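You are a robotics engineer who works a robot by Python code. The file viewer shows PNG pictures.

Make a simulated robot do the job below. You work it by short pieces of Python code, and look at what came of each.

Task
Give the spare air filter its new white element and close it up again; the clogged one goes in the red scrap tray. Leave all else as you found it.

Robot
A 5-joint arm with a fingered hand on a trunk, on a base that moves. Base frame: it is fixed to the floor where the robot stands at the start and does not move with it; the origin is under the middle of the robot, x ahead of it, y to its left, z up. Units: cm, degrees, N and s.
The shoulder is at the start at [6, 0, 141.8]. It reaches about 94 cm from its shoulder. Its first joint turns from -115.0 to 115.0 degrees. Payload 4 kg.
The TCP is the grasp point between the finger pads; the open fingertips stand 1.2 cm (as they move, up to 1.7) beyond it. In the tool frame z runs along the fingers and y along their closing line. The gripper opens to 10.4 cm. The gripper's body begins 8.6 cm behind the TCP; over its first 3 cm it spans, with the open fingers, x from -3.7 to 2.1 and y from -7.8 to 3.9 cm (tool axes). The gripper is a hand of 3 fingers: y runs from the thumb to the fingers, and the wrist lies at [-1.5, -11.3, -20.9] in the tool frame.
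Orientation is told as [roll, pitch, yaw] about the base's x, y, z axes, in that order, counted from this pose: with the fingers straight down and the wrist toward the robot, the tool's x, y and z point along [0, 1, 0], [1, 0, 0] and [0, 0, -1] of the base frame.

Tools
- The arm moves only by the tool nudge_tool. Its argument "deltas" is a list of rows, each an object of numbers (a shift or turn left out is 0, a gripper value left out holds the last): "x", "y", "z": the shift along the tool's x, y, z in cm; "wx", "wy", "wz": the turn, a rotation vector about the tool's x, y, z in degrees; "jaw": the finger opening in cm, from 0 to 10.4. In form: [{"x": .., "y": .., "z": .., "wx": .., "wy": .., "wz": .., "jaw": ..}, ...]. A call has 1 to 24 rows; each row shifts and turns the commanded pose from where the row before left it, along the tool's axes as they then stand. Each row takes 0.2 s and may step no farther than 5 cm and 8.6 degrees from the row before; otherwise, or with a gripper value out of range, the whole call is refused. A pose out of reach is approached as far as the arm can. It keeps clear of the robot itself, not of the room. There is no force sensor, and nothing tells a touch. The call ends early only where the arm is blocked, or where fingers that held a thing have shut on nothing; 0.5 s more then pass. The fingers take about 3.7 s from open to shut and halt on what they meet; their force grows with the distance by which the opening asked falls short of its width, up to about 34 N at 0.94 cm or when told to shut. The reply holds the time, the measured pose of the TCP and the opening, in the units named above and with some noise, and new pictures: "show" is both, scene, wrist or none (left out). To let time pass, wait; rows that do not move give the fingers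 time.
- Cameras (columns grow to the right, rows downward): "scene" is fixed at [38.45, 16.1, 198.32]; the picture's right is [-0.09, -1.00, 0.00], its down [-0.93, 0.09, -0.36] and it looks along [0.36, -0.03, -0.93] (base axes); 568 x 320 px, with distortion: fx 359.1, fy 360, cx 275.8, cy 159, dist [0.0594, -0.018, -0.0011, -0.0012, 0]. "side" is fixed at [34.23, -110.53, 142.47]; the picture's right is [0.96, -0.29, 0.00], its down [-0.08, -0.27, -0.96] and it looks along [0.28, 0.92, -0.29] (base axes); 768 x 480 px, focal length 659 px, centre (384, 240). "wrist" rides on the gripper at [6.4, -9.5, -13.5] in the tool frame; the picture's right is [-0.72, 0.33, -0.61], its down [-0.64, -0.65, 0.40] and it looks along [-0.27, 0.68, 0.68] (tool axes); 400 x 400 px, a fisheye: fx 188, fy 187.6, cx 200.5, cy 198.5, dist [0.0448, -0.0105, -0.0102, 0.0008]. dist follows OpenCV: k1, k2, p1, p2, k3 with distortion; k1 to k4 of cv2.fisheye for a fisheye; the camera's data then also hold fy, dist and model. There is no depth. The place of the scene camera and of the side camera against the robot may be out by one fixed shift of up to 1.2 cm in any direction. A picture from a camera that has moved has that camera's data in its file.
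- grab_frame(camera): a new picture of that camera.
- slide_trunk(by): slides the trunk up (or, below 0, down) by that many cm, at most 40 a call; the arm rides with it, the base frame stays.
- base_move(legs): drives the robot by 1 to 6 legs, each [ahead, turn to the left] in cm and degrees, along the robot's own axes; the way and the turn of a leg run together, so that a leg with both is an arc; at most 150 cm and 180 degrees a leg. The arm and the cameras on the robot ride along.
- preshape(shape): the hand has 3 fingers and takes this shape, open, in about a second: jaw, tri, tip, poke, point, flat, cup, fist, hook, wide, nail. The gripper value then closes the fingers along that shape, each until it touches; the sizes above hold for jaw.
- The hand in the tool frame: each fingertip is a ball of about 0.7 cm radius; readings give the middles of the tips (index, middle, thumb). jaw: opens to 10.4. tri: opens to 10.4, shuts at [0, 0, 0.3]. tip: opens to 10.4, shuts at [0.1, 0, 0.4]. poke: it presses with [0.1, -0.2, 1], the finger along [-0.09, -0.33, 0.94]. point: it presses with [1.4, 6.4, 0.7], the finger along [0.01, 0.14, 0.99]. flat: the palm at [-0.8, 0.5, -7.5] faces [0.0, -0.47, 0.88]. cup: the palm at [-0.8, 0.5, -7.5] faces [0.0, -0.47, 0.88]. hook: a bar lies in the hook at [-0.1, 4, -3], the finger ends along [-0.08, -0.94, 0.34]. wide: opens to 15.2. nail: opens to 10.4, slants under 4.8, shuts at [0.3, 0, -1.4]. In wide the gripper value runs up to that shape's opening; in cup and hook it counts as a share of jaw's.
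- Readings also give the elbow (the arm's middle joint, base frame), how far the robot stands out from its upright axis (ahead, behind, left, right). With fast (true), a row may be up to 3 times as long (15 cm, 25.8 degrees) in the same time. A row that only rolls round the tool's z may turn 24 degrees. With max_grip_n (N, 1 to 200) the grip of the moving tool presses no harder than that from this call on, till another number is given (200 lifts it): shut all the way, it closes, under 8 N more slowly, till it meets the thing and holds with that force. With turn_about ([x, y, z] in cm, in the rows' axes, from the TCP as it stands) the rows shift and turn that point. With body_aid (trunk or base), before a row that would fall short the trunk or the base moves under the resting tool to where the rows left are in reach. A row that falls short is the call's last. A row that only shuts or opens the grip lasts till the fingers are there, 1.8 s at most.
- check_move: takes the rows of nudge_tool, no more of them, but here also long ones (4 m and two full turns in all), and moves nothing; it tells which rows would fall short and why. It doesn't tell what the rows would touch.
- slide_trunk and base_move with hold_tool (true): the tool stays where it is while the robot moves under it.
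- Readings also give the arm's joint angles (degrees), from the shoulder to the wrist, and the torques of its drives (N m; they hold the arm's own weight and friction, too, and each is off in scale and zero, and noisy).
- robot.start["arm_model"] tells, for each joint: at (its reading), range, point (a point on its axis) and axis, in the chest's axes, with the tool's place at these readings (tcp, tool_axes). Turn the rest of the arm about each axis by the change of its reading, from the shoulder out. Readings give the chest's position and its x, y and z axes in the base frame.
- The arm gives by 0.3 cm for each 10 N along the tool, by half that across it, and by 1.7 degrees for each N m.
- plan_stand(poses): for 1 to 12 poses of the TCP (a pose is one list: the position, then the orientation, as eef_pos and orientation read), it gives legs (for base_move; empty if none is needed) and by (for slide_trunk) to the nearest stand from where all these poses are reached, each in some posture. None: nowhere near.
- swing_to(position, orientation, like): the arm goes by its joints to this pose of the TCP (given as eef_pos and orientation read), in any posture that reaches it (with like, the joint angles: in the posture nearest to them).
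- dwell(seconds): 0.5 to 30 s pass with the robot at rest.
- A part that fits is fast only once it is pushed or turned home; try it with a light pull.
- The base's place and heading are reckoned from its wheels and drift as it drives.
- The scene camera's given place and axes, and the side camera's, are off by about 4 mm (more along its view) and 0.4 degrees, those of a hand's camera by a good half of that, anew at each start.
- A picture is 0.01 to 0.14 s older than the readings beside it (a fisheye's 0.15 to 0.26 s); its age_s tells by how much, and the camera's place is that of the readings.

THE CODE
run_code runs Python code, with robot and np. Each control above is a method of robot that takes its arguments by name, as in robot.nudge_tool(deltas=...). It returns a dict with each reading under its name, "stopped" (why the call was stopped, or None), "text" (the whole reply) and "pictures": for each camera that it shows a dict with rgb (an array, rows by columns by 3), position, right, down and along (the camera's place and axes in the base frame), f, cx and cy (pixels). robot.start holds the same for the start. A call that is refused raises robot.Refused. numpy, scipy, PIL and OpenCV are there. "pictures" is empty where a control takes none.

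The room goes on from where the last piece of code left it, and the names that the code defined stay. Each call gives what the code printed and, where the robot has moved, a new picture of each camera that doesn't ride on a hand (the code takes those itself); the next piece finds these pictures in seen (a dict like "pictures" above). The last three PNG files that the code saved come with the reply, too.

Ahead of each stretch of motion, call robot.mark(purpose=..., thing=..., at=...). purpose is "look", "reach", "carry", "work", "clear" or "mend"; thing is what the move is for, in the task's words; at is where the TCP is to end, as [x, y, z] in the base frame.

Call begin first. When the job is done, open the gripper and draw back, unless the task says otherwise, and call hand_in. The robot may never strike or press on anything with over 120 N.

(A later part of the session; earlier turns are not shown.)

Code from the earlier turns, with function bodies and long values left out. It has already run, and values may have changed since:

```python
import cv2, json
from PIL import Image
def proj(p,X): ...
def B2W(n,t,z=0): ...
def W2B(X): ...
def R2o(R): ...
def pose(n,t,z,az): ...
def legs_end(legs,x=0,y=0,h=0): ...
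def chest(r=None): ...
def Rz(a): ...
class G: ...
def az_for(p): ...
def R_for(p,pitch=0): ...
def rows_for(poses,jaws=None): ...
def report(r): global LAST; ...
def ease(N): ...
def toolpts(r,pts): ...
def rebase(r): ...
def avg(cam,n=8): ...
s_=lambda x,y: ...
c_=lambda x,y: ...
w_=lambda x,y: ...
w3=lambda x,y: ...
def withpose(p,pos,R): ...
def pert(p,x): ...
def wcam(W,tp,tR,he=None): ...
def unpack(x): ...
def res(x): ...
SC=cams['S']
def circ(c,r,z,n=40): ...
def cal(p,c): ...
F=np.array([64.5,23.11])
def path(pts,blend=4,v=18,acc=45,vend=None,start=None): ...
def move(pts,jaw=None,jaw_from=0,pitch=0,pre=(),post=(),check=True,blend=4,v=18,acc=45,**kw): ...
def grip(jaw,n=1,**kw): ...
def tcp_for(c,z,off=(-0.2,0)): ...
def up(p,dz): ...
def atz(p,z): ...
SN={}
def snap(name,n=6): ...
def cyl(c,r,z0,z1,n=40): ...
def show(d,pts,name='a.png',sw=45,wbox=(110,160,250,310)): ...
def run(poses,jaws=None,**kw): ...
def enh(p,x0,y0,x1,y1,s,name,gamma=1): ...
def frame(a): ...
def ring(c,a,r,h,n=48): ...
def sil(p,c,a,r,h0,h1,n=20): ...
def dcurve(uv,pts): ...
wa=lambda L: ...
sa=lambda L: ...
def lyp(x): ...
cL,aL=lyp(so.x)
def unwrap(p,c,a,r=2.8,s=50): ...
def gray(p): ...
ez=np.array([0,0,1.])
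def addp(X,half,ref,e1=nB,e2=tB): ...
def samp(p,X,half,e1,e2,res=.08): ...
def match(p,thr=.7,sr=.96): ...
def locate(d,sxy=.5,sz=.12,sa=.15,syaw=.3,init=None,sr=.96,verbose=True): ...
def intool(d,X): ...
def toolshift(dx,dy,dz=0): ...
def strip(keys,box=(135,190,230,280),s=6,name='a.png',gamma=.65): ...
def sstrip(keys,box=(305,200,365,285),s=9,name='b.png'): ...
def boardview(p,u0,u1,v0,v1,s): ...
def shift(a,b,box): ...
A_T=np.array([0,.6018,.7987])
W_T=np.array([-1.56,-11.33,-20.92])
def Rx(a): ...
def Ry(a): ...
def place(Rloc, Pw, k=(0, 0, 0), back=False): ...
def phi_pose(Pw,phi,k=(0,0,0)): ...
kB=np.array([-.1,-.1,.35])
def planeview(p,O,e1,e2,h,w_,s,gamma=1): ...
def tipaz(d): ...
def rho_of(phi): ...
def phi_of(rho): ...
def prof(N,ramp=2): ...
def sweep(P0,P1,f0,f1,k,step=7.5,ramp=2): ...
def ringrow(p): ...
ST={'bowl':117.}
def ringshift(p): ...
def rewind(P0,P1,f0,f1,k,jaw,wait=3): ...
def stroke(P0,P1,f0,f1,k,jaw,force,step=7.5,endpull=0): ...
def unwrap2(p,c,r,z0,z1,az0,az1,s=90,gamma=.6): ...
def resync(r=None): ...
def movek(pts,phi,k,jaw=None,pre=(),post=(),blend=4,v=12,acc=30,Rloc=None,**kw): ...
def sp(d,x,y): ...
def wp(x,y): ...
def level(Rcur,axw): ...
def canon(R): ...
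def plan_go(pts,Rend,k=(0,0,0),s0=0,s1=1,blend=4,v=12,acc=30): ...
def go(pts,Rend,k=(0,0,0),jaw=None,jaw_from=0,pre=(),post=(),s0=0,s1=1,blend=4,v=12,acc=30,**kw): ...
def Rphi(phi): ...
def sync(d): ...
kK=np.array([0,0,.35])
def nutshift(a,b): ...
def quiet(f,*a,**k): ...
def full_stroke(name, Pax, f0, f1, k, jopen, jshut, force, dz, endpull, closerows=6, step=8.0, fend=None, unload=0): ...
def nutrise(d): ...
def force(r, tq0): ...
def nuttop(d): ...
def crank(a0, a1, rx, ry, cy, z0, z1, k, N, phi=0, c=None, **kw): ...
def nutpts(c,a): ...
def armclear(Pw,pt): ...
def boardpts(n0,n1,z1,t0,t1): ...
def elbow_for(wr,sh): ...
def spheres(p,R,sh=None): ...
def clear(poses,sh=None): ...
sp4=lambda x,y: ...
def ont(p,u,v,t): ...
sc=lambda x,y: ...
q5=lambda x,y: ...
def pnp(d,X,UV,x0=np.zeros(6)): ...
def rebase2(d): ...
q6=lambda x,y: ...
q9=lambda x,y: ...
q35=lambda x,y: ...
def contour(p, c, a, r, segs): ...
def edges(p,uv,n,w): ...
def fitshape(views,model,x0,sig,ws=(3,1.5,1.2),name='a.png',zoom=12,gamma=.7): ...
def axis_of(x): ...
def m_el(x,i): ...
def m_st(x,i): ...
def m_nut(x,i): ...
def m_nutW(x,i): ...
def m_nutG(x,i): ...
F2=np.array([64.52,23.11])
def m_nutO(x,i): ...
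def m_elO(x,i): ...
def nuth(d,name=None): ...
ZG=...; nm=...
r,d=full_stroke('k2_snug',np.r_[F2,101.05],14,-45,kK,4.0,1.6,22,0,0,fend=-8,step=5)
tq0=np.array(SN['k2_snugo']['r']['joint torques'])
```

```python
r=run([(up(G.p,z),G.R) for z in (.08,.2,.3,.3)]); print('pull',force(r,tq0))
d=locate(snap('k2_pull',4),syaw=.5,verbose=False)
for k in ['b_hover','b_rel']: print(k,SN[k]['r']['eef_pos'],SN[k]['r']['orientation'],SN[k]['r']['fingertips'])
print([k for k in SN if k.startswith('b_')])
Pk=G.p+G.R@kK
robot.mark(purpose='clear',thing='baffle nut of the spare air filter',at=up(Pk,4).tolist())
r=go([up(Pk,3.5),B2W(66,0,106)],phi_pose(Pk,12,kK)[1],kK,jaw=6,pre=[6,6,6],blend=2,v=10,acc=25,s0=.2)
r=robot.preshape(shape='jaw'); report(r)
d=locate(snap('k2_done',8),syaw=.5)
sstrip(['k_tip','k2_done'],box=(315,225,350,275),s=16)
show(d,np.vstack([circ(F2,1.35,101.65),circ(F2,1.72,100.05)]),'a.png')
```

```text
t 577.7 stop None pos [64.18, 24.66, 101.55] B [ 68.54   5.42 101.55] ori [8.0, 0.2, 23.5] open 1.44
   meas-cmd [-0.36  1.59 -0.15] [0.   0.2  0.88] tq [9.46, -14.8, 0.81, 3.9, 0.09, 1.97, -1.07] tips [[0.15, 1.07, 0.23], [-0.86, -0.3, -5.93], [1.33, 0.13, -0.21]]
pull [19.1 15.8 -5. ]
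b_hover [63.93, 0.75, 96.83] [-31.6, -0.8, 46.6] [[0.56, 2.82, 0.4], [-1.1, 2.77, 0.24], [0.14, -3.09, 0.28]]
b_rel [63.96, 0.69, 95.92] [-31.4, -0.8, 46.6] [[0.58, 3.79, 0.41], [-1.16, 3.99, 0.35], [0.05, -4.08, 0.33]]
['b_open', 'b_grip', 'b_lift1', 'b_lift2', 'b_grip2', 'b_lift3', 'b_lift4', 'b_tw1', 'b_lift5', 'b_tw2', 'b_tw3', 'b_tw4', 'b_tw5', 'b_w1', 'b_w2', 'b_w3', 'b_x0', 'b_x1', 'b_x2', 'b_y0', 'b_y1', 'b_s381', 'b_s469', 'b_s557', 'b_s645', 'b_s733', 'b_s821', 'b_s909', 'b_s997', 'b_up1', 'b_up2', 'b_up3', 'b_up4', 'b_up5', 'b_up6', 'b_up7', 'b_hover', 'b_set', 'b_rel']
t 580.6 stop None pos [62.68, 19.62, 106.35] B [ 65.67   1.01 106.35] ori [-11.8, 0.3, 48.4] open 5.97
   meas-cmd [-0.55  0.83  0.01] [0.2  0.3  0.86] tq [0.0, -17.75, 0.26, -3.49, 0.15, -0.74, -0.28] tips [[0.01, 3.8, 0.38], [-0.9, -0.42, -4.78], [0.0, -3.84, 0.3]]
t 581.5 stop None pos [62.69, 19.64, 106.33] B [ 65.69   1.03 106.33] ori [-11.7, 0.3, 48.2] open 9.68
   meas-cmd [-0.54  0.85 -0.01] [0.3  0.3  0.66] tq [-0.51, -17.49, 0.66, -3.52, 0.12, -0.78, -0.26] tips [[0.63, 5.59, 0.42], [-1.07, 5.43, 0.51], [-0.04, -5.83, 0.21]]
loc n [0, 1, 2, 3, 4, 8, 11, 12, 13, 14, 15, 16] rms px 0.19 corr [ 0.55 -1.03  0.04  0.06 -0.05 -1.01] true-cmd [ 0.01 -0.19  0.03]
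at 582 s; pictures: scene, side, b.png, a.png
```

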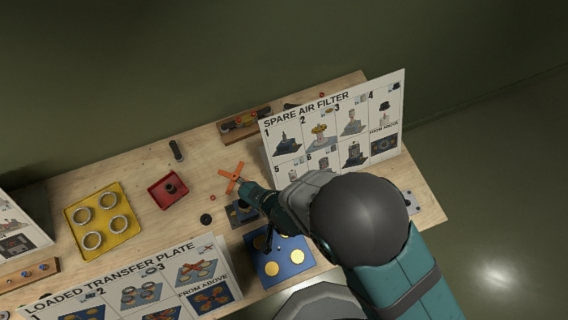

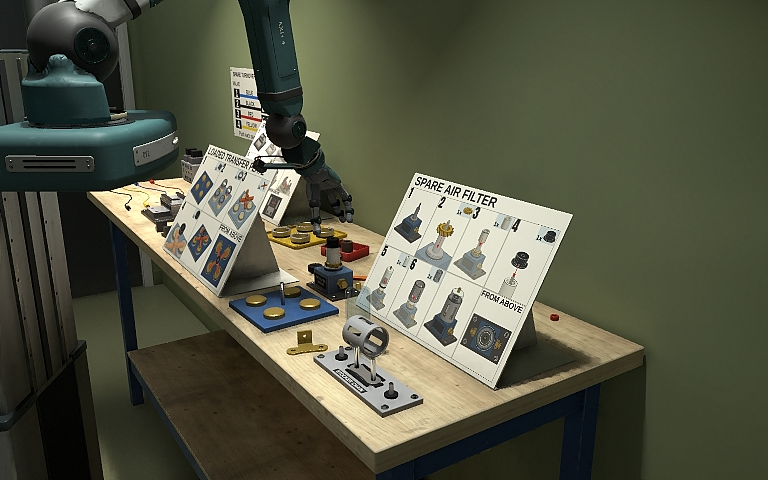

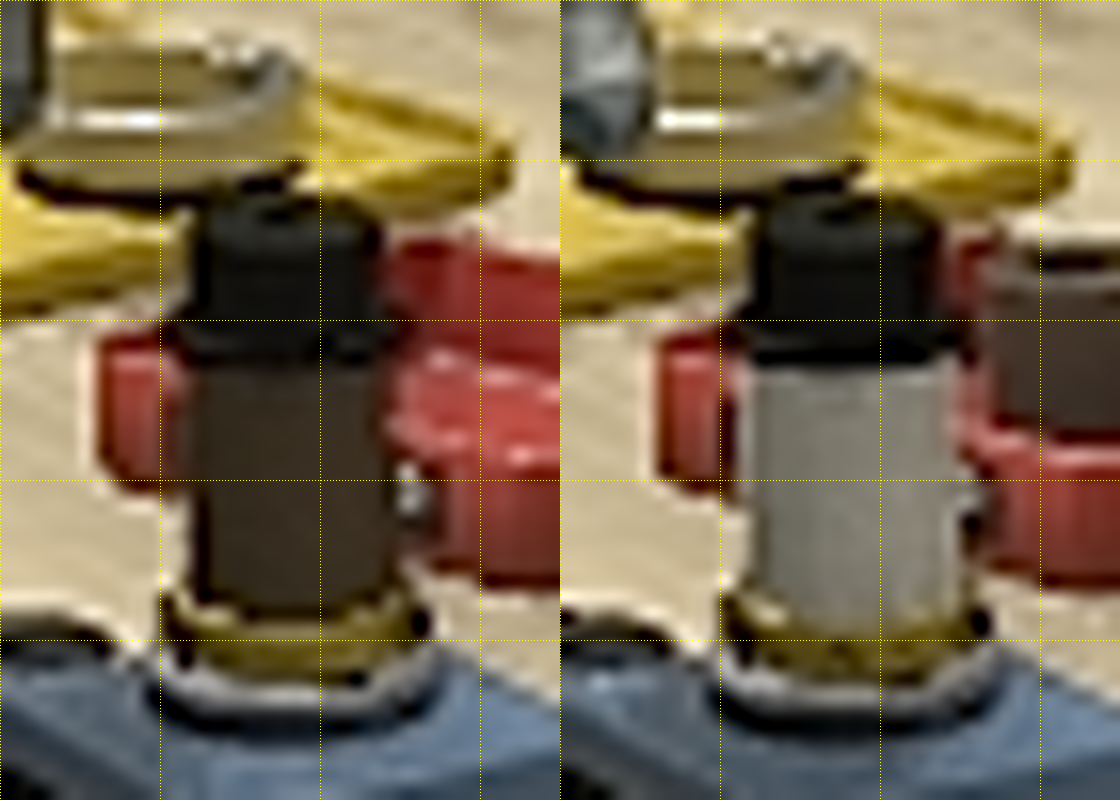

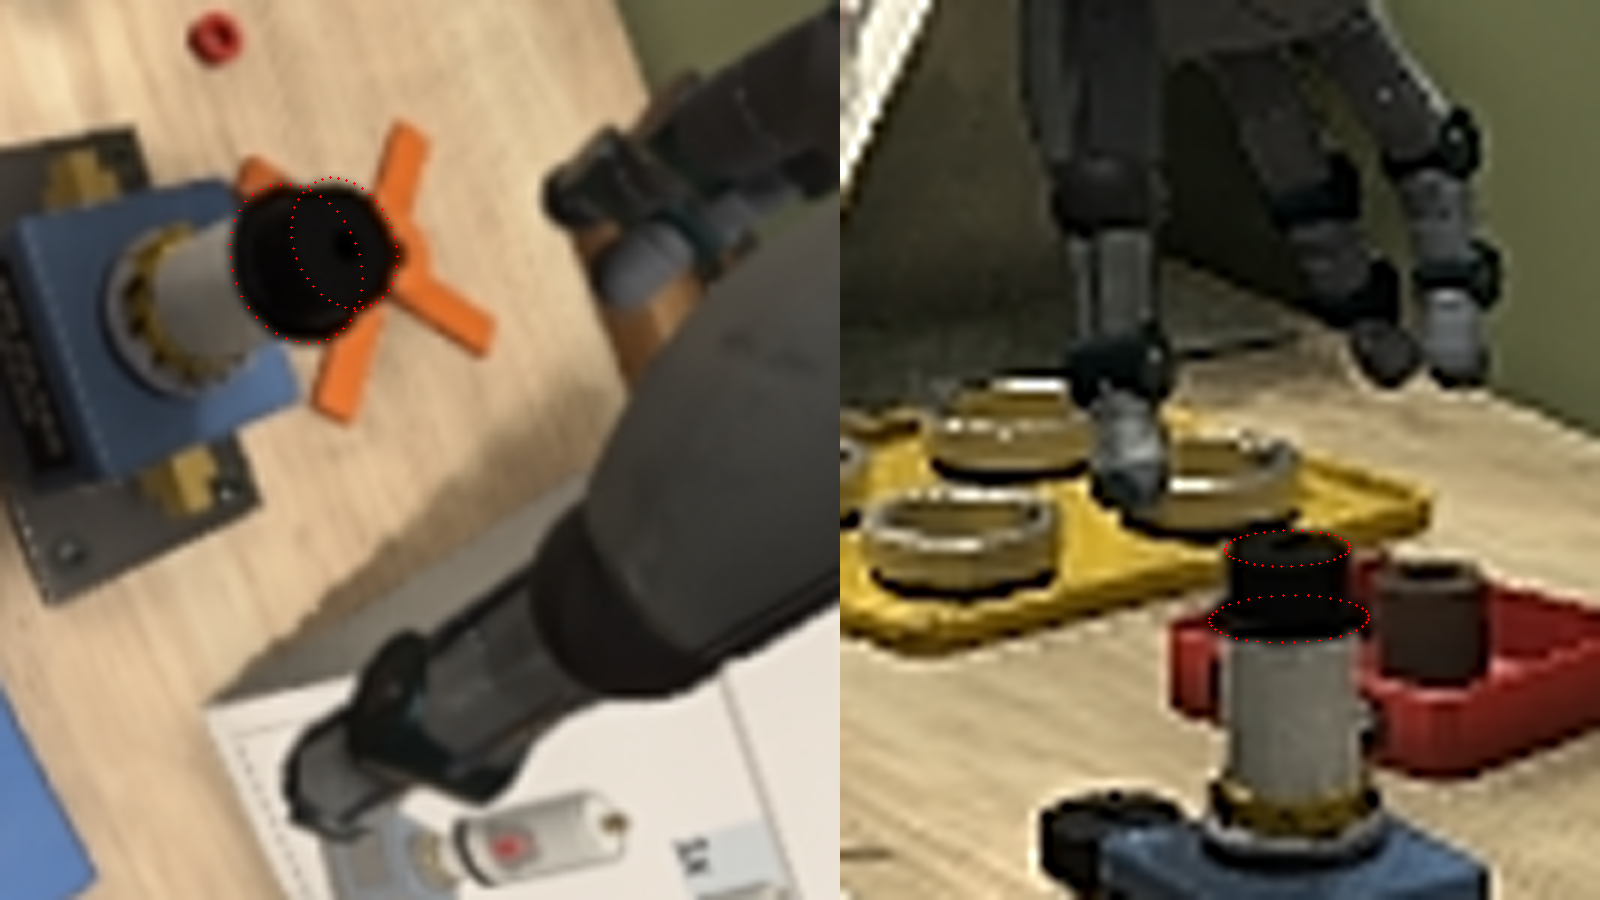

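```python
Sa=SN['k_tip']['S']['f32']; Sb=cal(avg('side',16),SC)['f32']
np.set_printoptions(linewidth=220,suppress=True)
print(Sa[235:241,326:342,0].round(0)); print(Sb[235:241,326:342,0].round(0))
for k in ['b_hover','b_set','b_rel','k_open']: print(k); print(SN[k]['S']['f32'][236:240,326:342,0].round(0))
print(Sa[242:249,323:329,0].round(0)); print(Sb[242:249,323:329,0].round(0))
```

```text
[[115. 116. 114. 123. 129.  95.  75.  37. 167. 204. 199. 202. 224. 192. 187. 144.]
 [ 86.  66.  42.  50.   4.   4.   6. 130. 232. 190. 219. 170. 124.  99.  99.  97.]
 [  6.   3.  14.  16.  25.  32.  30.  22.  23.  63.  49.  91. 108. 100.  98.  93.]
 [121.  21.  24.  22.  27.   8.   0.  10.  24.  28.  26.  25.  55.  90.  82.  82.]
 [ 79.  15.  25.  26.  25.  23.  26.  25.  33.  33.  36.  20.  11. 120. 137. 131.]
 [ 68.   1.   7.  12.  18.  16.  19.  18.  17.  12.  12.   7.  10.  89.  63.  54.]]
[[114. 112. 118. 127. 132.  96.  75.  37. 167. 202. 199. 202. 226. 189. 186. 145.]
 [ 84.  66.  47.   3.   5.   2.   6. 127. 212. 176. 199. 154. 121. 100. 106. 104.]
 [  6.   3.  14.  19.  27.  33.  30.  21.  22.  57.  47.  87. 106. 106. 103.  98.]
 [123.  21.  23.  22.  26.   6.   0.   7.  19.  27.  28.  25.  57.  97.  92.  90.]
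 [ 81.  15.  25.  24.  25.  24.  25.  26.  32.  33.  37.  20.  15. 117. 147. 130.]
 [ 76.   2.   7.  13.  14.  14.  19.  16.  18.  10.   8.   1.  20.  90.  56.  41.]]
b_hover
[[ 92.  68.  66.  66.  74.  70.   2. 119. 255. 205. 214. 170. 125. 100.  99.  97.]
 [ 90.  76.  72.  68.  70.  66.  84.  25.  42.  37.  58.  88. 102.  98.  98.  94.]
 [ 41.  40.  38.  34.  52.  61.  56.  64.  69.  72.  30.  13.  46.  81.  76.  78.]
 [ 89.  96.  96.  92.  82.  46.  30.  57.  43.  59.  59.  62.  48.  67. 129. 106.]]
b_set
[[ 16.  59.  30.  43.   2.   1.  12. 180. 255. 202. 216. 170. 124.  99.  99.  98.]
 [ 36.  72.  26.   5.  25.  40.  37.  26.  29.  61.  51.  92. 103. 100.  98.  93.]
 [112.  88.  92.  91.   7.  12.  33.  44.  36.  37.  37.  31.  57.  85.  79.  77.]
 [106.  80.  75.  75.  92.  47.  23.  22.  38.  40.  42.  31.  19. 153. 177. 146.]]
b_rel
[[ 73.  82.  40.  47.   2.   1.  12. 182. 255. 202. 216. 168. 125.  99.  98.  97.]
 [  5.   0.  10.  23.  35.  44.  38.  27.  30.  62.  51.  92. 102. 100.  98.  93.]
 [ 93.  76.  43.  14.  30.  24.  36.  45.  37.  38.  36.  30.  57.  84.  78.  75.]
 [ 94.  86.  94.  80.  16.  19.  26.  28.  39.  42.  42.  31.  18. 157. 183. 154.]]
k_open
[[  7.  79.  44.  52.   5.   6.   6. 125. 228. 188. 223. 180. 147.  92.  33.  45.]
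 [ 13.   8.  14.  21.  24.  27.  28.  20.  22.  64.  53. 102. 125.  60.  37.  39.]
 [ 26.  26.  26.  24.  25.   4.   0.   8.  24.  26.  26.  23.  58.  49.  41.  41.]
 [  7.  22.  27.  26.  26.  23.  24.  23.  34.  34.  36.  20.   9.  28.  26.  33.]]
[[ 76.  79.  85.  73.   1.   8.]
 [126. 124. 118.  75.   0.   8.]
 [129. 158.  83.   9.   3.   7.]
 [143.  81.  16.  22.  10.   4.]
 [ 55.  61.  23.  19.  24.  19.]
 [176. 159. 123.  28.   3.   4.]
 [131. 131. 143.  81.  33.  28.]]
[[ 77.  79.  84.  77.   1.   7.]
 [132. 135. 133.  83.   0.   6.]
 [145. 172.  94.   5.   1.   6.]
 [131.  81.  25.  22.   8.   2.]
 [ 62.  67.  20.  20.  28.  21.]
 [179. 137.  95.  76.   0.   0.]
 [137. 138. 142. 162.  93.  84.]]
at 582 s; pictures: none, as the robot has not moved
```

```python
for k in ['k_tip','k_open','k_grip','k_pull','k_t0','k_s141','k_s235','k_s329','k2_s1032o','k2_s1126o','k2_s1220o','k2_s1314o','k2_s1408o','k2_snugo','k2_snug','k2_pull','k2_done']:
    f=SN[k]['S']['f32']; print('%10s'%k,f[235,333:339,0].round(0),f[236,333:339,0].round(0),f[237,334:339,0].round(0),f[243:248,339,0].round(0),f[243:248,340,0].round(0))
sstrip(['k_tip','k2_s1408o','k2_snugo','k2_snug','k2_pull','k2_done'],box=(321,230,345,256),s=12)
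```

```text
k_tip [ 37. 167. 204. 199. 202. 224.] [130. 232. 190. 219. 170. 124.] [ 23.  63.  49.  91. 108.] [56. 22. 23. 14. 42.] [74. 45. 30. 45. 70.]
    k_open [ 35. 164. 199. 196. 195. 224.] [125. 228. 188. 223. 180. 147.] [ 22.  64.  53. 102. 125.] [62. 20. 19. 18. 44.] [83. 50. 33. 46. 70.]
    k_grip [ 29. 130. 159.  97.  24.  23.] [111. 210. 183. 107.  44.  49.] [19. 60. 16. 40. 46.] [20. 12. 11. 18. 42.] [51. 39. 29. 48. 71.]
    k_pull [ 26. 125. 160.  90.  33.  15.] [107. 212. 172.  34.  52.  34.] [20. 61. 22. 37. 31.] [20. 12. 11. 18. 42.] [60. 51. 34. 48. 71.]
      k_t0 [ 64. 188. 213. 206. 207. 225.] [128. 254. 203. 217. 169. 123.] [ 29.  22.  53.  91. 100.] [66. 41. 39. 18. 40.] [73. 58. 43. 49. 68.]
    k_s141 [ 67. 191. 216. 209. 211. 226.] [125. 255. 200. 222. 170. 128.] [28. 22. 65. 43. 92.] [58. 32. 33. 22. 47.] [74. 55. 40. 42. 69.]
    k_s235 [ 67. 192. 215. 208. 208. 225.] [124. 219. 176. 226. 172. 128.] [29. 24. 28. 46. 92.] [52. 34. 30. 10. 50.] [73. 50. 42. 54. 68.]
    k_s329 [ 67. 189. 213. 203. 206. 224.] [107. 220. 176. 220. 172. 129.] [24. 25. 28. 46. 84.] [44. 34. 24. 12. 56.] [64. 42. 40. 52. 75.]
 k2_s1032o [ 82. 169. 213. 203. 205. 221.] [ 84.  62. 165. 196. 155. 122.] [18. 23. 25. 47. 80.] [ 43.  25.  19.   5. 118.] [53. 38. 36. 42. 49.]
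 k2_s1126o [ 78. 184. 209. 202. 206. 223.] [ 77. 179. 188. 200. 152. 122.] [24. 21. 25. 45. 92.] [ 40.  29.  28.   6. 116.] [52. 41. 32. 40. 48.]
 k2_s1220o [ 82. 141. 217. 202. 207. 223.] [ 79.  57. 186. 197. 153. 122.] [20. 22. 56. 45. 93.] [48. 34. 24. 10. 69.] [58. 41. 37. 15. 18.]
 k2_s1314o [ 86. 202. 205. 202. 204. 222.] [ 71. 181. 203. 195. 149. 121.] [21. 23. 54. 76. 98.] [49. 32. 31.  9. 76.] [57. 48. 43. 14. 18.]
 k2_s1408o [ 79. 199. 200. 199. 201. 222.] [ 91. 212. 200. 195. 153. 119.] [ 24.  57.  46.  87. 102.] [57. 42. 35.  9. 87.] [58. 55. 41. 26. 17.]
  k2_snugo [23. 88. 35. 16. 26. 29.] [ 90. 226. 150.  28.  24.  26.] [23. 64. 17. 30. 25.] [52. 32. 31.  6. 84.] [52. 42. 30. 25. 18.]
   k2_snug [ 36. 160. 190. 167. 156.  30.] [121. 207. 181. 207.  79.  51.] [22. 65. 64. 34. 50.] [30. 11.  3.  6. 88.] [52. 28. 19. 24. 18.]
   k2_pull [ 2. 60. 94. 52. 46. 41.] [ 7. 39. 67. 54. 40. 34.] [ 0. 23. 15. 34. 32.] [53. 24.  4.  3. 90.] [69. 34. 21. 23. 18.]
   k2_done [ 37. 167. 202. 199. 202. 224.] [127. 212. 176. 199. 154. 120.] [ 21.  57.  47.  87. 106.] [54. 26. 12.  3. 89.] [63. 38. 24. 24. 18.]
at 582 s; pictures: b.png
```

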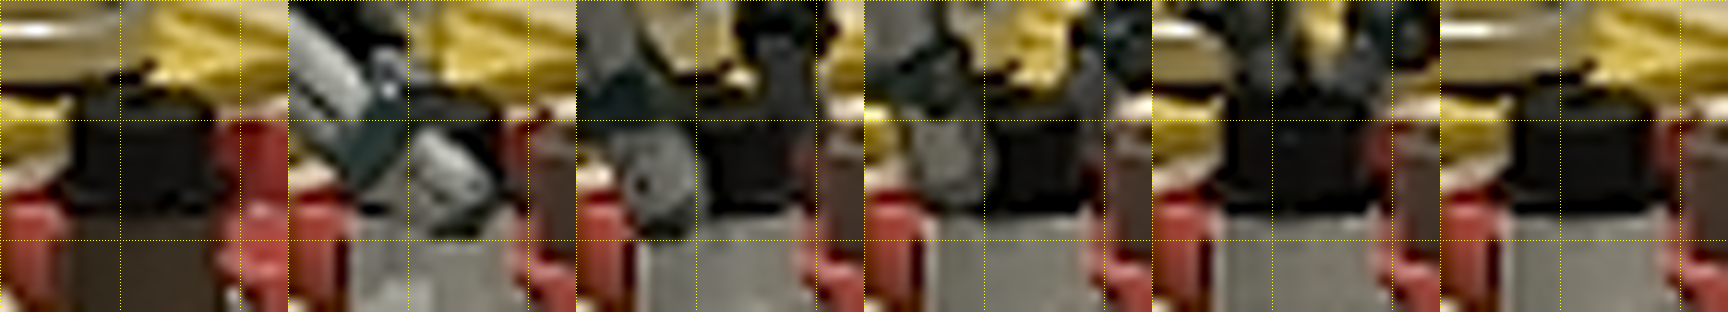

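```python
d=locate(snap('k2_done',60),syaw=.5)
def sidetex(d,z0=100.3,z1=101.7,a0=100,a1=270,r=1.35,s=120):
    p=d['W']; H,T=np.meshgrid(np.arange(z1,z0,-1/s),np.arange(np.radians(a0),np.radians(a1),1/s/r),indexing='ij')
    X=np.stack([F2[0]+r*np.cos(T),F2[1]+r*np.sin(T),H],-1); uv=proj(p,X.reshape(-1,3)).reshape(*H.shape,2).astype(np.float32)
    return cv2.remap(p['f32'].mean(2).astype(np.float32),uv[...,0],uv[...,1],cv2.INTER_CUBIC)
def toptex(d,z=101.65,s=120):
    p=d['W']; U,V=np.meshgrid(np.arange(1.5,-1.5,-1/s),np.arange(1.5,-1.5,-1/s),indexing='ij'); X=np.stack([F2[0]+U,F2[1]+V,np.full(U.shape,z)],-1); uv=proj(p,X.reshape(-1,3)).reshape(*U.shape,2).astype(np.float32)
    return cv2.remap(p['f32'].mean(2).astype(np.float32),uv[...,0],uv[...,1],cv2.INTER_CUBIC)
cols=[]
for k in ['k_tip','k2_snugo','k2_snug','k2_done']:
    a=sidetex(SN[k],s=100); b=toptex(SN[k],s=100*a.shape[1]/300)[:,:a.shape[1]]
    m=np.median(a[:,120:280]); mb=np.median(b[100:300,100:300])
    cols.append(np.vstack([np.clip(128+(a-m)*22,0,255),np.clip(128+(b-mb)*22,0,255)]))
Image.fromarray(np.hstack(cols).astype(np.uint8)).save('a.png')
```

```text
loc n [0, 1, 2, 3, 4, 8, 11, 12, 13, 14, 15, 16] rms px 0.19 corr [ 0.55 -1.03  0.04  0.07 -0.05 -1.01] true-cmd [ 0.01 -0.19  0.03]
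at 582 s; pictures: a.png
```

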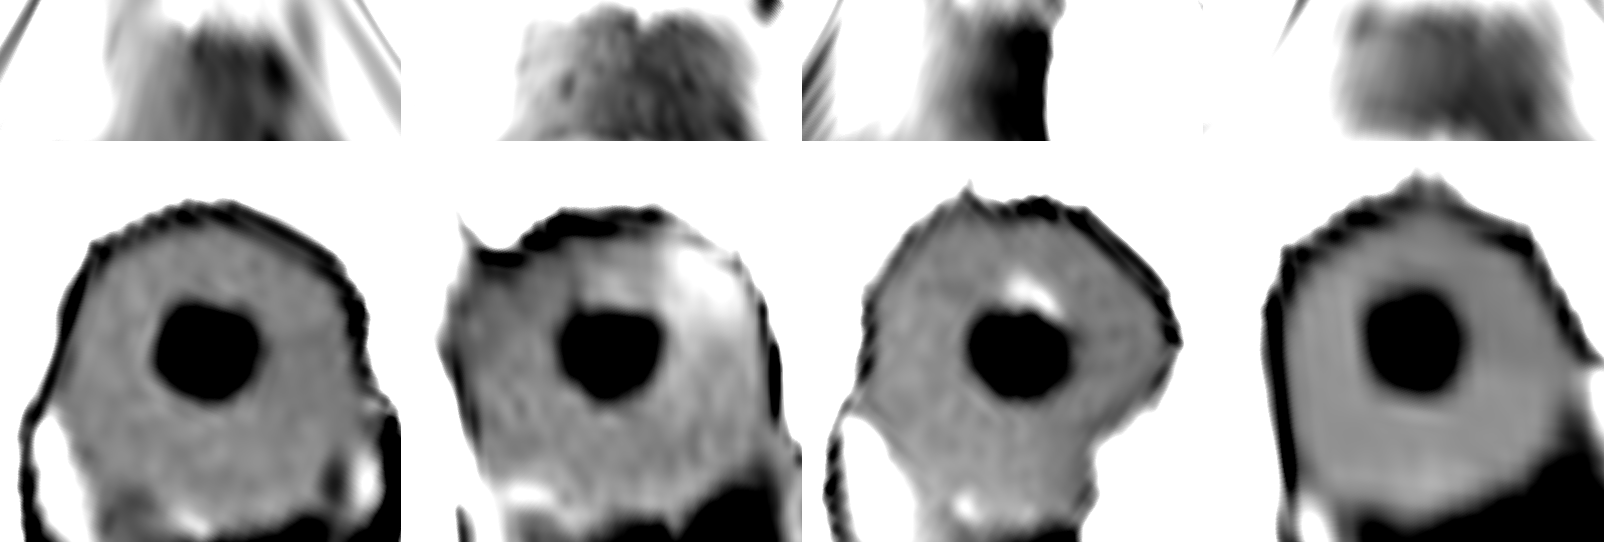

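```python
sync(d); kJ=np.array([-.18,.05,.35]); Pn=np.r_[F2,101.12]
robot.mark(purpose='mend',thing='baffle nut of the spare air filter',at=up(Pn,.35).tolist())
r=go([atz(Pn,104.5),Pn],phi_pose(Pn,9,kJ)[1],kJ,jaw=4.0,blend=2,v=6,acc=14,post=[4.0],max_grip_n=16)
d=locate(snap('k3_open',3),syaw=.5,verbose=False); err=d['tp']+d['tR']@kJ-Pn; print(err); assert np.linalg.norm(err)<.5; G.p=G.p+.8*err
tq0=np.array(r['joint torques'])
r=run([phi_pose(Pn,9,kJ)]*6,[1.6]*6); print(force(r,tq0))
poses=sweep(Pn,Pn,9,-6,kJ,step=5)
r=run(poses+poses[-1:]); print(force(r,tq0))
d=snap('k3_tight',3)
strip(['k3_open','k3_tight'],box=(135,190,225,280),s=8,name='a.png',gamma=.5)
```

```text
t 583.6 stop None pos [63.92, 24.14, 101.41] B [ 68.14   4.99 101.41] ori [-8.8, 0.4, 47.9] open 4.17
   meas-cmd [-0.4   0.91 -0.03] [0.2  0.4  0.93] tq [-0.62, -19.29, 0.43, -3.66, 0.13, -0.69, -0.18] tips [[0.57, 2.61, 0.42], [-1.09, 2.69, 0.31], [0.02, -2.78, 0.31]]
[0.27622634 0.02856665 0.12894586]
t 585.0 stop None pos [63.64, 24.11, 101.44] B [ 67.87   5.04 101.44] ori [-8.8, 0.0, 47.9] open 2.24
   meas-cmd [-0.68  0.88  0.  ] [0.2  0.   0.93] tq [-0.85, -18.61, 0.31, -4.88, 0.11, -1.02, -0.18] tips [[0.62, 1.71, 0.35], [-1.1, 1.57, 0.3], [-0.03, -1.92, 0.26]]
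[-0.5 -3.9  4.3]
t 586.7 stop None pos [63.47, 24.41, 101.56] B [ 67.79   5.38 101.56] ori [5.9, -0.3, 27.0] open 2.19
   meas-cmd [-0.94  1.19  0.07] [-0.1 -0.3  1.4] tq [1.24, -16.74, 0.6, -2.31, 0.13, -0.1, -0.1] tips [[0.59, 1.41, 0.23], [-1.11, 1.67, 0.22], [-0.13, -1.8, 0.32]]
[3.6 0.4 4.4]
at 587 s; pictures: scene, side, a.png
```

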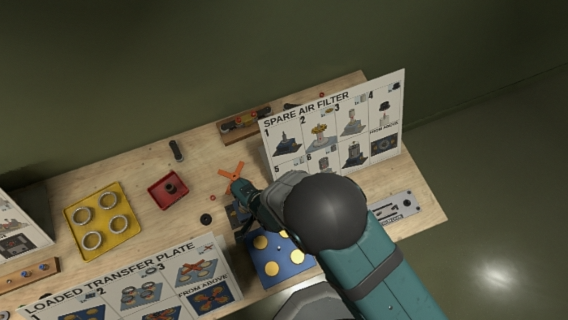

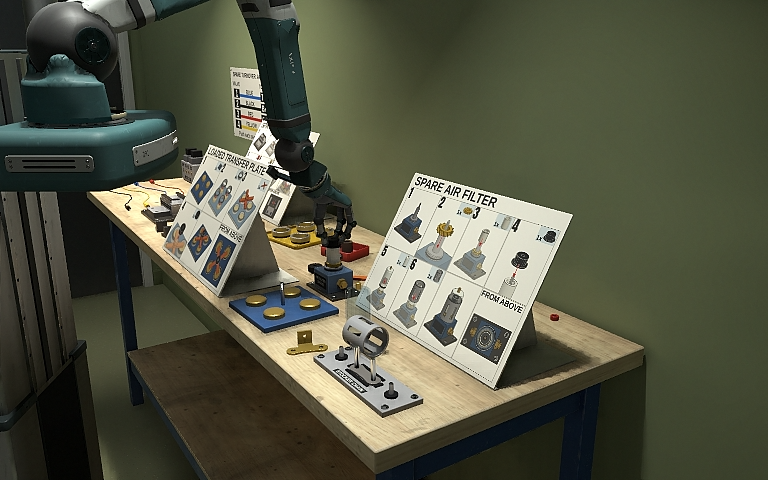

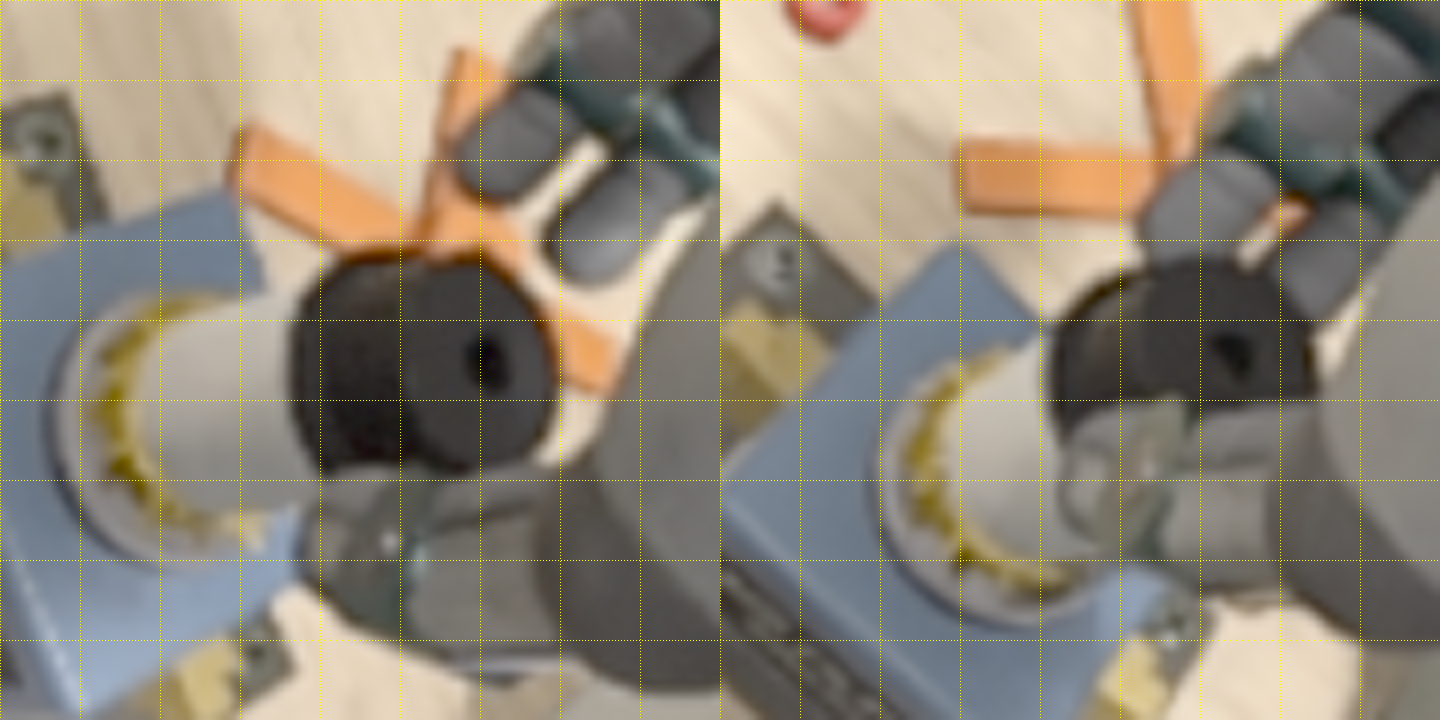

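```python
def twist(r,tq0,k):
    f=force(r,tq0); az=np.arctan2(*(G.p+G.R@W_T-G.sh)[[1,0]]); er=np.array([np.cos(az),np.sin(az),0]); el=np.array([-er[1],er[0],0]); fw=f[0]*el+f[1]*er+f[2]*ez
    ax=G.R@A_T; m=np.cross(G.R@(k-W_T)/100,fw)@ax; return f,round(float(m),2),round(r['joint torques'][6]-tq0[6],2)
print(A_T,twist(r,tq0,kJ))
poses=sweep(Pn,Pn,-6,-19,kJ,step=5)
r=run(poses+poses[-1:]); print(twist(r,tq0,kJ))
d=locate(snap('k3_tight2',3),syaw=.5); print(tipaz(d),intool(d,Pn))
strip(['k3_tight','k3_tight2'],box=(135,190,225,280),s=8,name='a.png',gamma=.5)
```

```text
[0.     0.6018 0.7987] (array([3.6, 0.4, 4.4]), 0.18, np.float64(0.08))
t 588.3 stop None pos [63.85, 24.37, 101.93] B [ 68.14   5.23 101.93] ori [19.1, -0.8, 10.5] open 2.14
   meas-cmd [-0.61  1.21  0.42] [ 0.1  -0.8   1.51] tq [3.68, -11.34, 0.52, 1.65, 0.1, 1.62, -0.4] tips [[0.6, 1.28, 0.25], [-1.14, 1.87, 0.31], [0.28, -1.65, 0.3]]
(array([ 8.4,  4.6, 10.9]), 0.54, np.float64(-0.22))
loc n [0, 1, 3, 4, 8, 11, 12, 13, 14, 15, 16] rms px 0.34 corr [ 0.51 -0.97 -0.19 -0.09  0.03 -0.47] true-cmd [-0.1   0.24  0.23]
(array([ 48.9, -10.4, 168.8]), array([1.53, 1.91, 1.86]), array([101.72, 101.1 , 101.53])) [-0.5   0.1   0.49]
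at 588 s; pictures: scene, side, a.png
```

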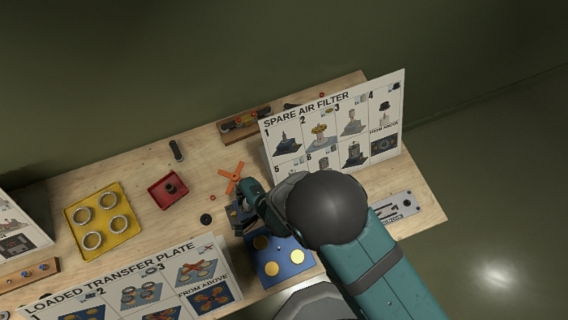

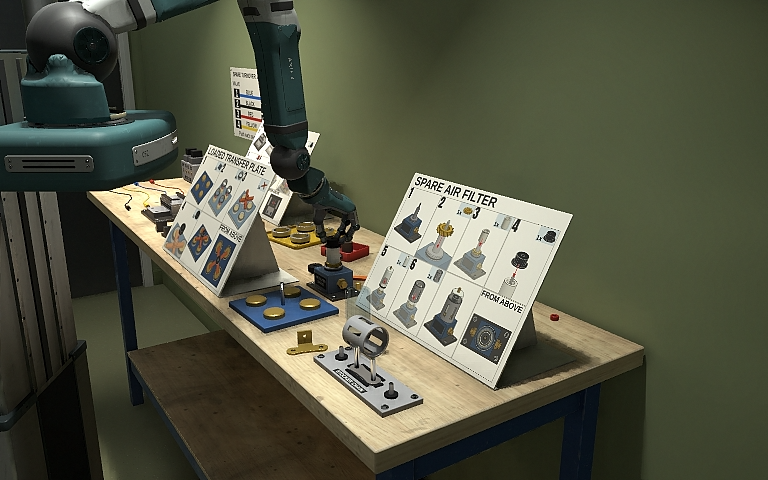

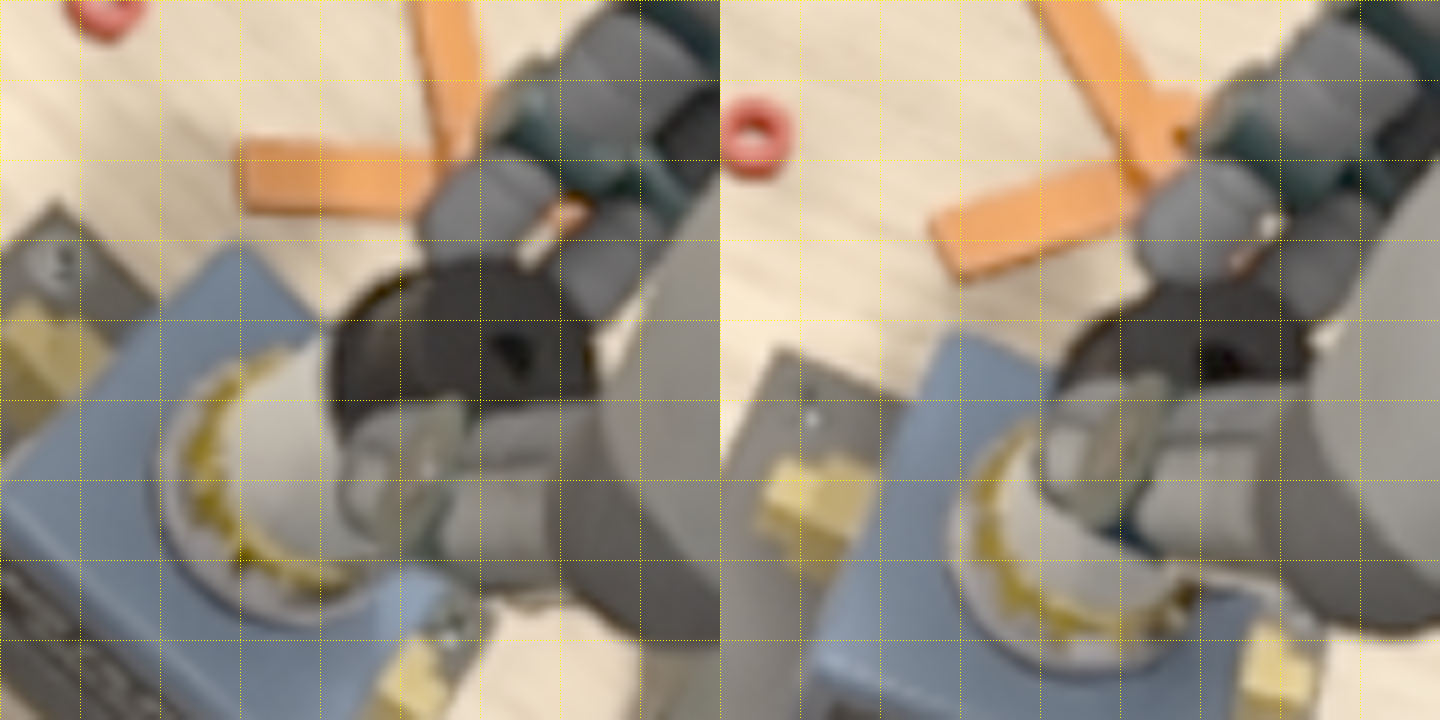

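```python
PBt=B2W(61.45,-17.7,89.87); ZB=96.2
robot.mark(purpose='reach',thing='bowl of the spare air filter',at=atz(PBt,ZB+.3).tolist())
Pk=G.p+G.R@kB
pts=[atz(Pk,105.5),atz(PBt,104.5),atz(PBt,99.6)]
Rb=phi_pose(PBt,36,kB)[1]
poses=plan_go(pts,Rb,kB,s0=.15,s1=.9,blend=[(2.5,4),(5,3)],v=13,acc=28); print(len(poses),clear(poses),clear([phi_pose(atz(PBt,ZB),36,kB)]))
r=go(pts,Rb,kB,s0=.15,s1=.9,blend=[(2.5,4),(5,3)],v=13,acc=28,pre=[6.3]*3,jaw=6.3,post=[6.3])
d=locate(snap('b2_hover',10),syaw=.5); Pk=d['tp']+d['tR']@kB; print(Pk,PBt)
show(d,np.vstack([cyl(PBt,2.35,89.87,98.07),circ(PBt,.4,99.35,10)]),'a.png',wbox=(90,160,250,310))
Image.fromarray(d['W']['rgb']).resize((1200,1200),Image.BICUBIC).save('b.png')
f=d['S']['f32']; print(f[236,333:339,0].round(0),f[237,334:339,0].round(0))
```

```text
14 [(('b2', 'cam'), (3.4, 0)), (('b1', 'fi'), (6.2, 5)), (('b1', 'kn'), (7.4, 0)), (('b2', 'mount'), (7.5, 0))] [(('b1', 'fi'), (5.5, 0)), (('b1', 'kn'), (8.6, 0)), (('b1', 'th'), (10.5, 0)), (('b1', 'palm'), (13.1, 0))]
t 592.8 stop None pos [63.48, 1.54, 99.8] B [ 61.3  -16.55  99.8 ] ori [-35.8, -0.1, 52.4] open 6.32
   meas-cmd [-0.3   0.8  -0.02] [ 0.2  -0.1   0.92] tq [-0.4, -15.99, 0.5, -0.7, 0.14, -0.93, -0.26] tips [[0.64, 3.88, 0.4], [-1.07, 3.9, 0.39], [-0.05, -3.91, 0.31]]
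loc n [0, 1, 2, 4, 8, 12, 18, 20, 21] rms px 0.59 corr [-0.   -0.85  0.05 -0.12 -0.04 -1.2 ] true-cmd [-0.31 -0.05  0.03]
[63.63857568  0.4296288  99.62698972] [63.94654431  0.48163362 89.87      ]
[32. 26. 28. 26. 30. 43.] [41. 41. 34. 34. 32.]
at 593 s; pictures: scene, side, a.png, b.png
```

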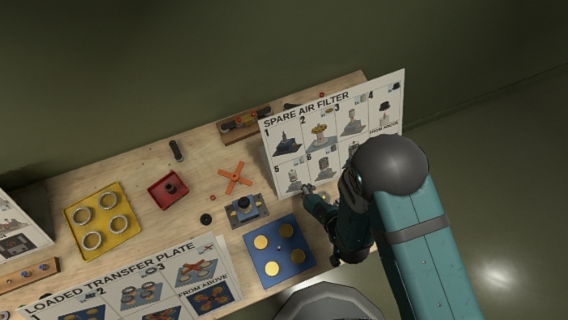

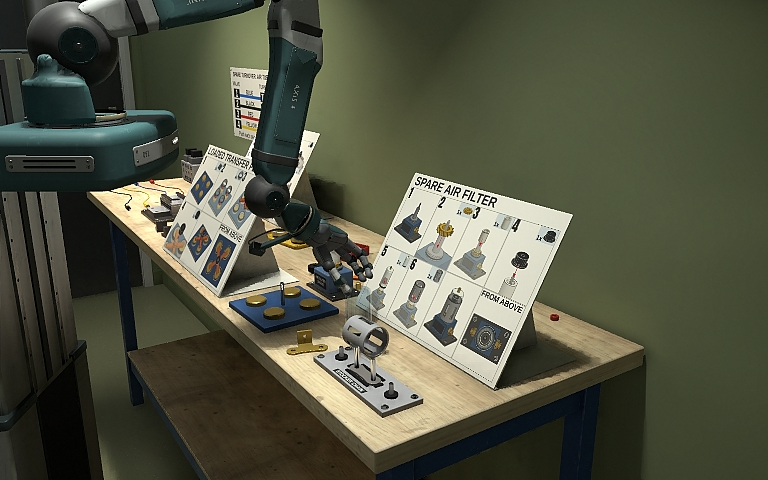

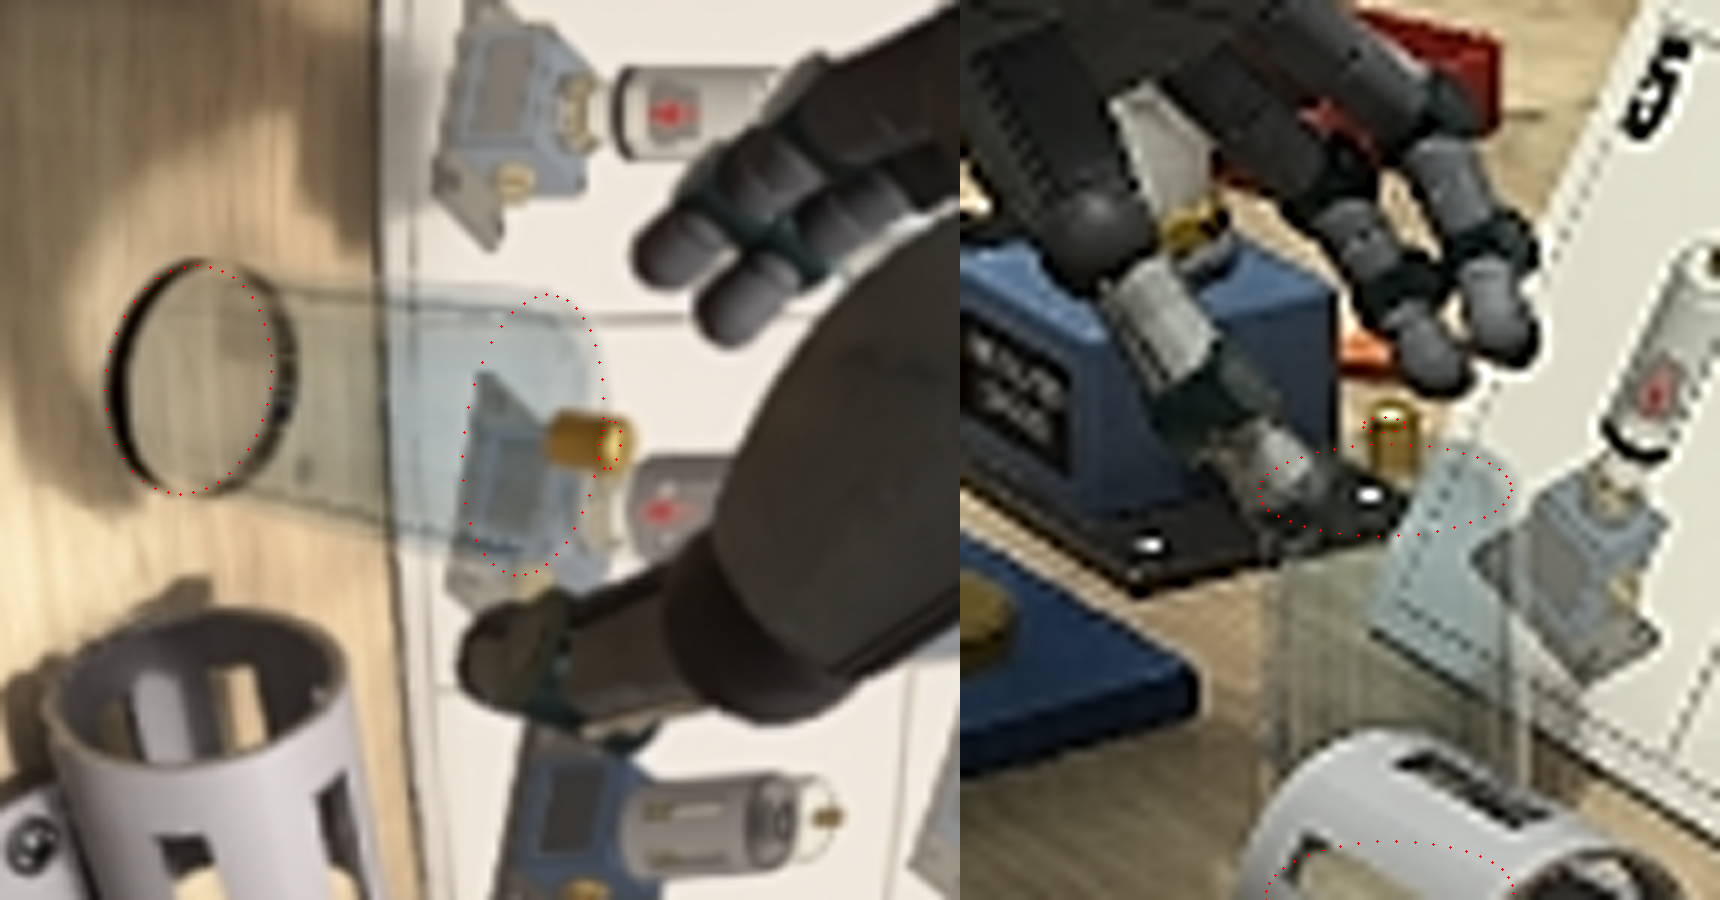

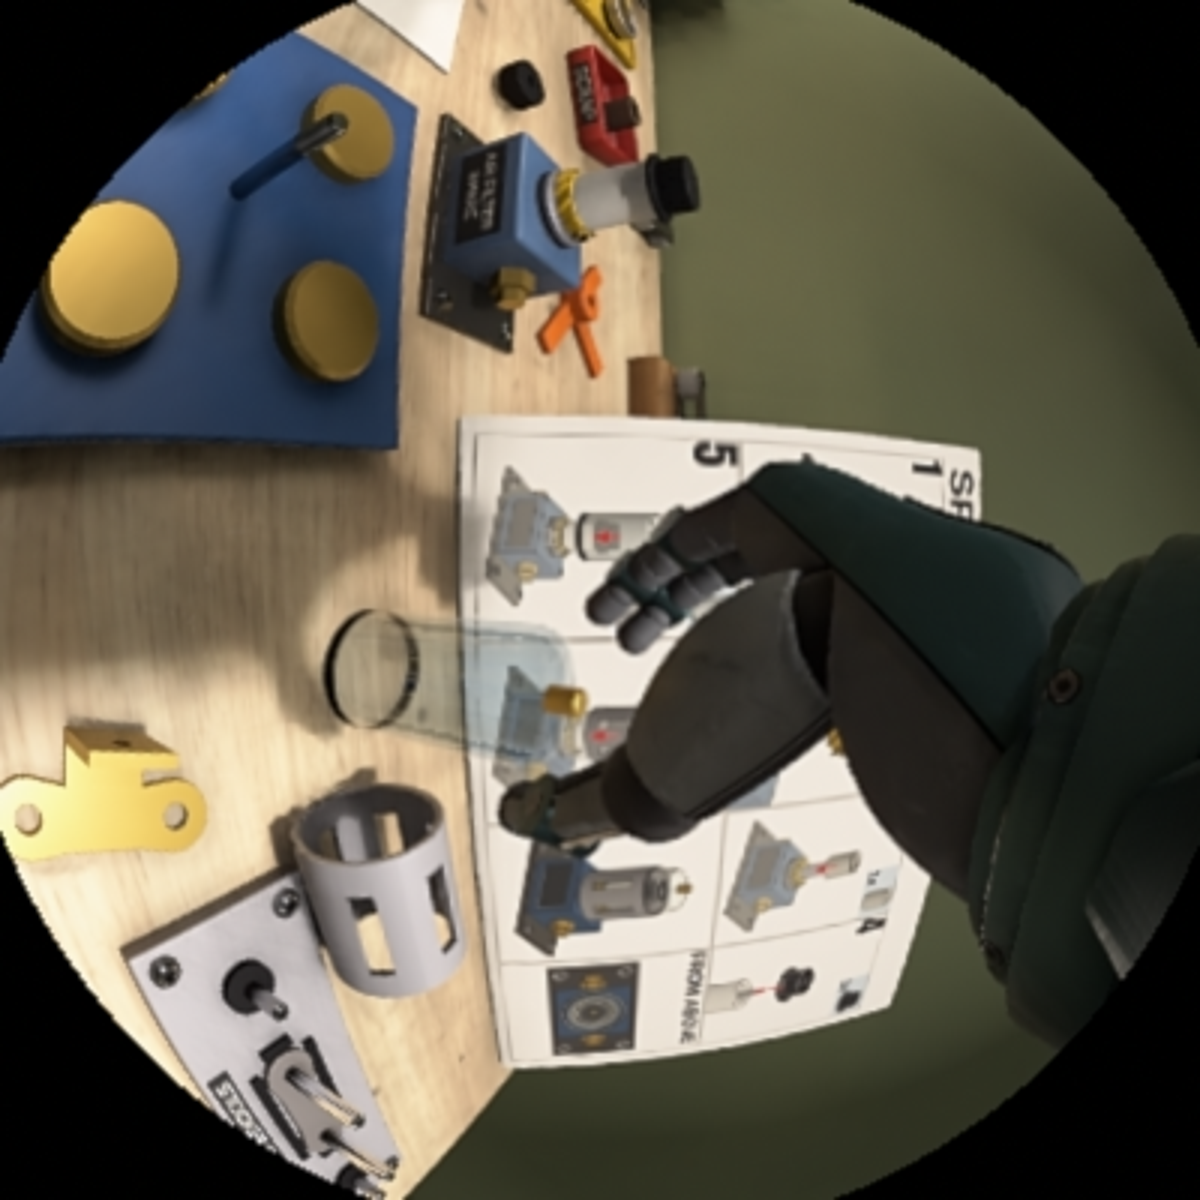

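```python
def m_bowl(x,i):
    c=x[:3]; a=axis_of(x[3:5])
    return (c,a,.45,[[('C',0,x[5],-80,80,14),('L',8.5,9.3,4),('R',8.5,9.3,4),('C',x[6],.4,120,240,5)],[('L',8.6,9.3,3),('R',8.6,9.3,3),('C',x[6],.4,140,220,3)]][i])
xb=fitshape([d['W'],d['S']],m_bowl,np.r_[PBt,0,0,2.4,9.7],[.5,.5,.08,.01,.01,.1,.3],ws=(2,1.2),name='a.png'); print(xb.round(2))
print(cL,aL)
def m_gl(x,i):
    a=np.array([np.cos(np.radians(x[3])),np.sin(np.radians(x[3])),0]); c=x[:3]; L=x[5]
    return (c,a,x[4],[[('C',L/2,x[4],100,260,16),('C',L/2,x[4]-x[6],-60,60,12),('C',-L/2,x[4],-60,60,12),('L',-2.5,2.5,8),('R',-2.5,2.5,8)],[('C',L/2,x[4],-80,80,12),('C',-L/2,x[4],110,250,12),('L',-2.5,2.5,5),('R',-2.5,2.5,5)]][i])
a0=np.degrees(np.arctan2(aL[1],aL[0])); a0=a0 if aL[1]>0 else a0+180
xg=fitshape([d['W'],d['S']],m_gl,np.r_[cL,a0,2.85,6.2,.2],[.5,.5,.2,5,.1,.3,.1],ws=(4,2,1.2),name='b.png'); print(xg.round(2),W2B(xg[:3]))
def unw(p,c,a,r,h0,h1,a0,a1,s=70):
    v=np.array(p['position'])-c; v-=a*(v@a); e1=v/np.linalg.norm(v); e2=np.cross(a,e1)
    H,T=np.meshgrid(np.arange(h1,h0,-1/s),np.arange(np.radians(a0),np.radians(a1),1/s/r),indexing='ij'); X=c+H[...,None]*a+r*(np.cos(T)[...,None]*e1+np.sin(T)[...,None]*e2)
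    uv=proj(p,X.reshape(-1,3)).reshape(*H.shape,2).astype(np.float32); im=np.clip(cv2.remap(p['f32'].astype(np.float32),uv[...,0],uv[...,1],cv2.INTER_CUBIC),0,255).astype(np.uint8); im[::s//2,::6]=(255,0,0); return im
aG=np.array([np.cos(np.radians(xg[3])),np.sin(np.radians(xg[3])),0])
go_=SN['g_open']; print([k for k in SN if k.startswith('g_')], 'tp' in go_)
if 'tp' not in go_: locate(go_,init=[-.12,.11,0,0,0,0])
Image.fromarray(np.hstack([unw(d['W'],xg[:3],aG,xg[4],-4,4,-75,75),unw(go_['W'],np.r_[F,98.0],ez,xg[4],-4,4,-75,75),unw(go_['S'],np.r_[F,98.0],ez,xg[4],-4,4,-75,75)])).save('c.png')
```

```text
[64.17  0.5  89.83 -0.   -0.    2.49  9.66]
[63.06202875 -7.85983869 92.75313077] [-0.32503062  0.94570349  0.        ]
[ 63.12  -7.75  92.64 109.01   2.81   6.36   0.04] [ 58.32 -25.36  92.64]
['g_open', 'g_grip', 'g_lift1', 'g_park', 'g_fell', 'g_fell2'] True
at 593 s; pictures: a.png, b.png, c.png
```

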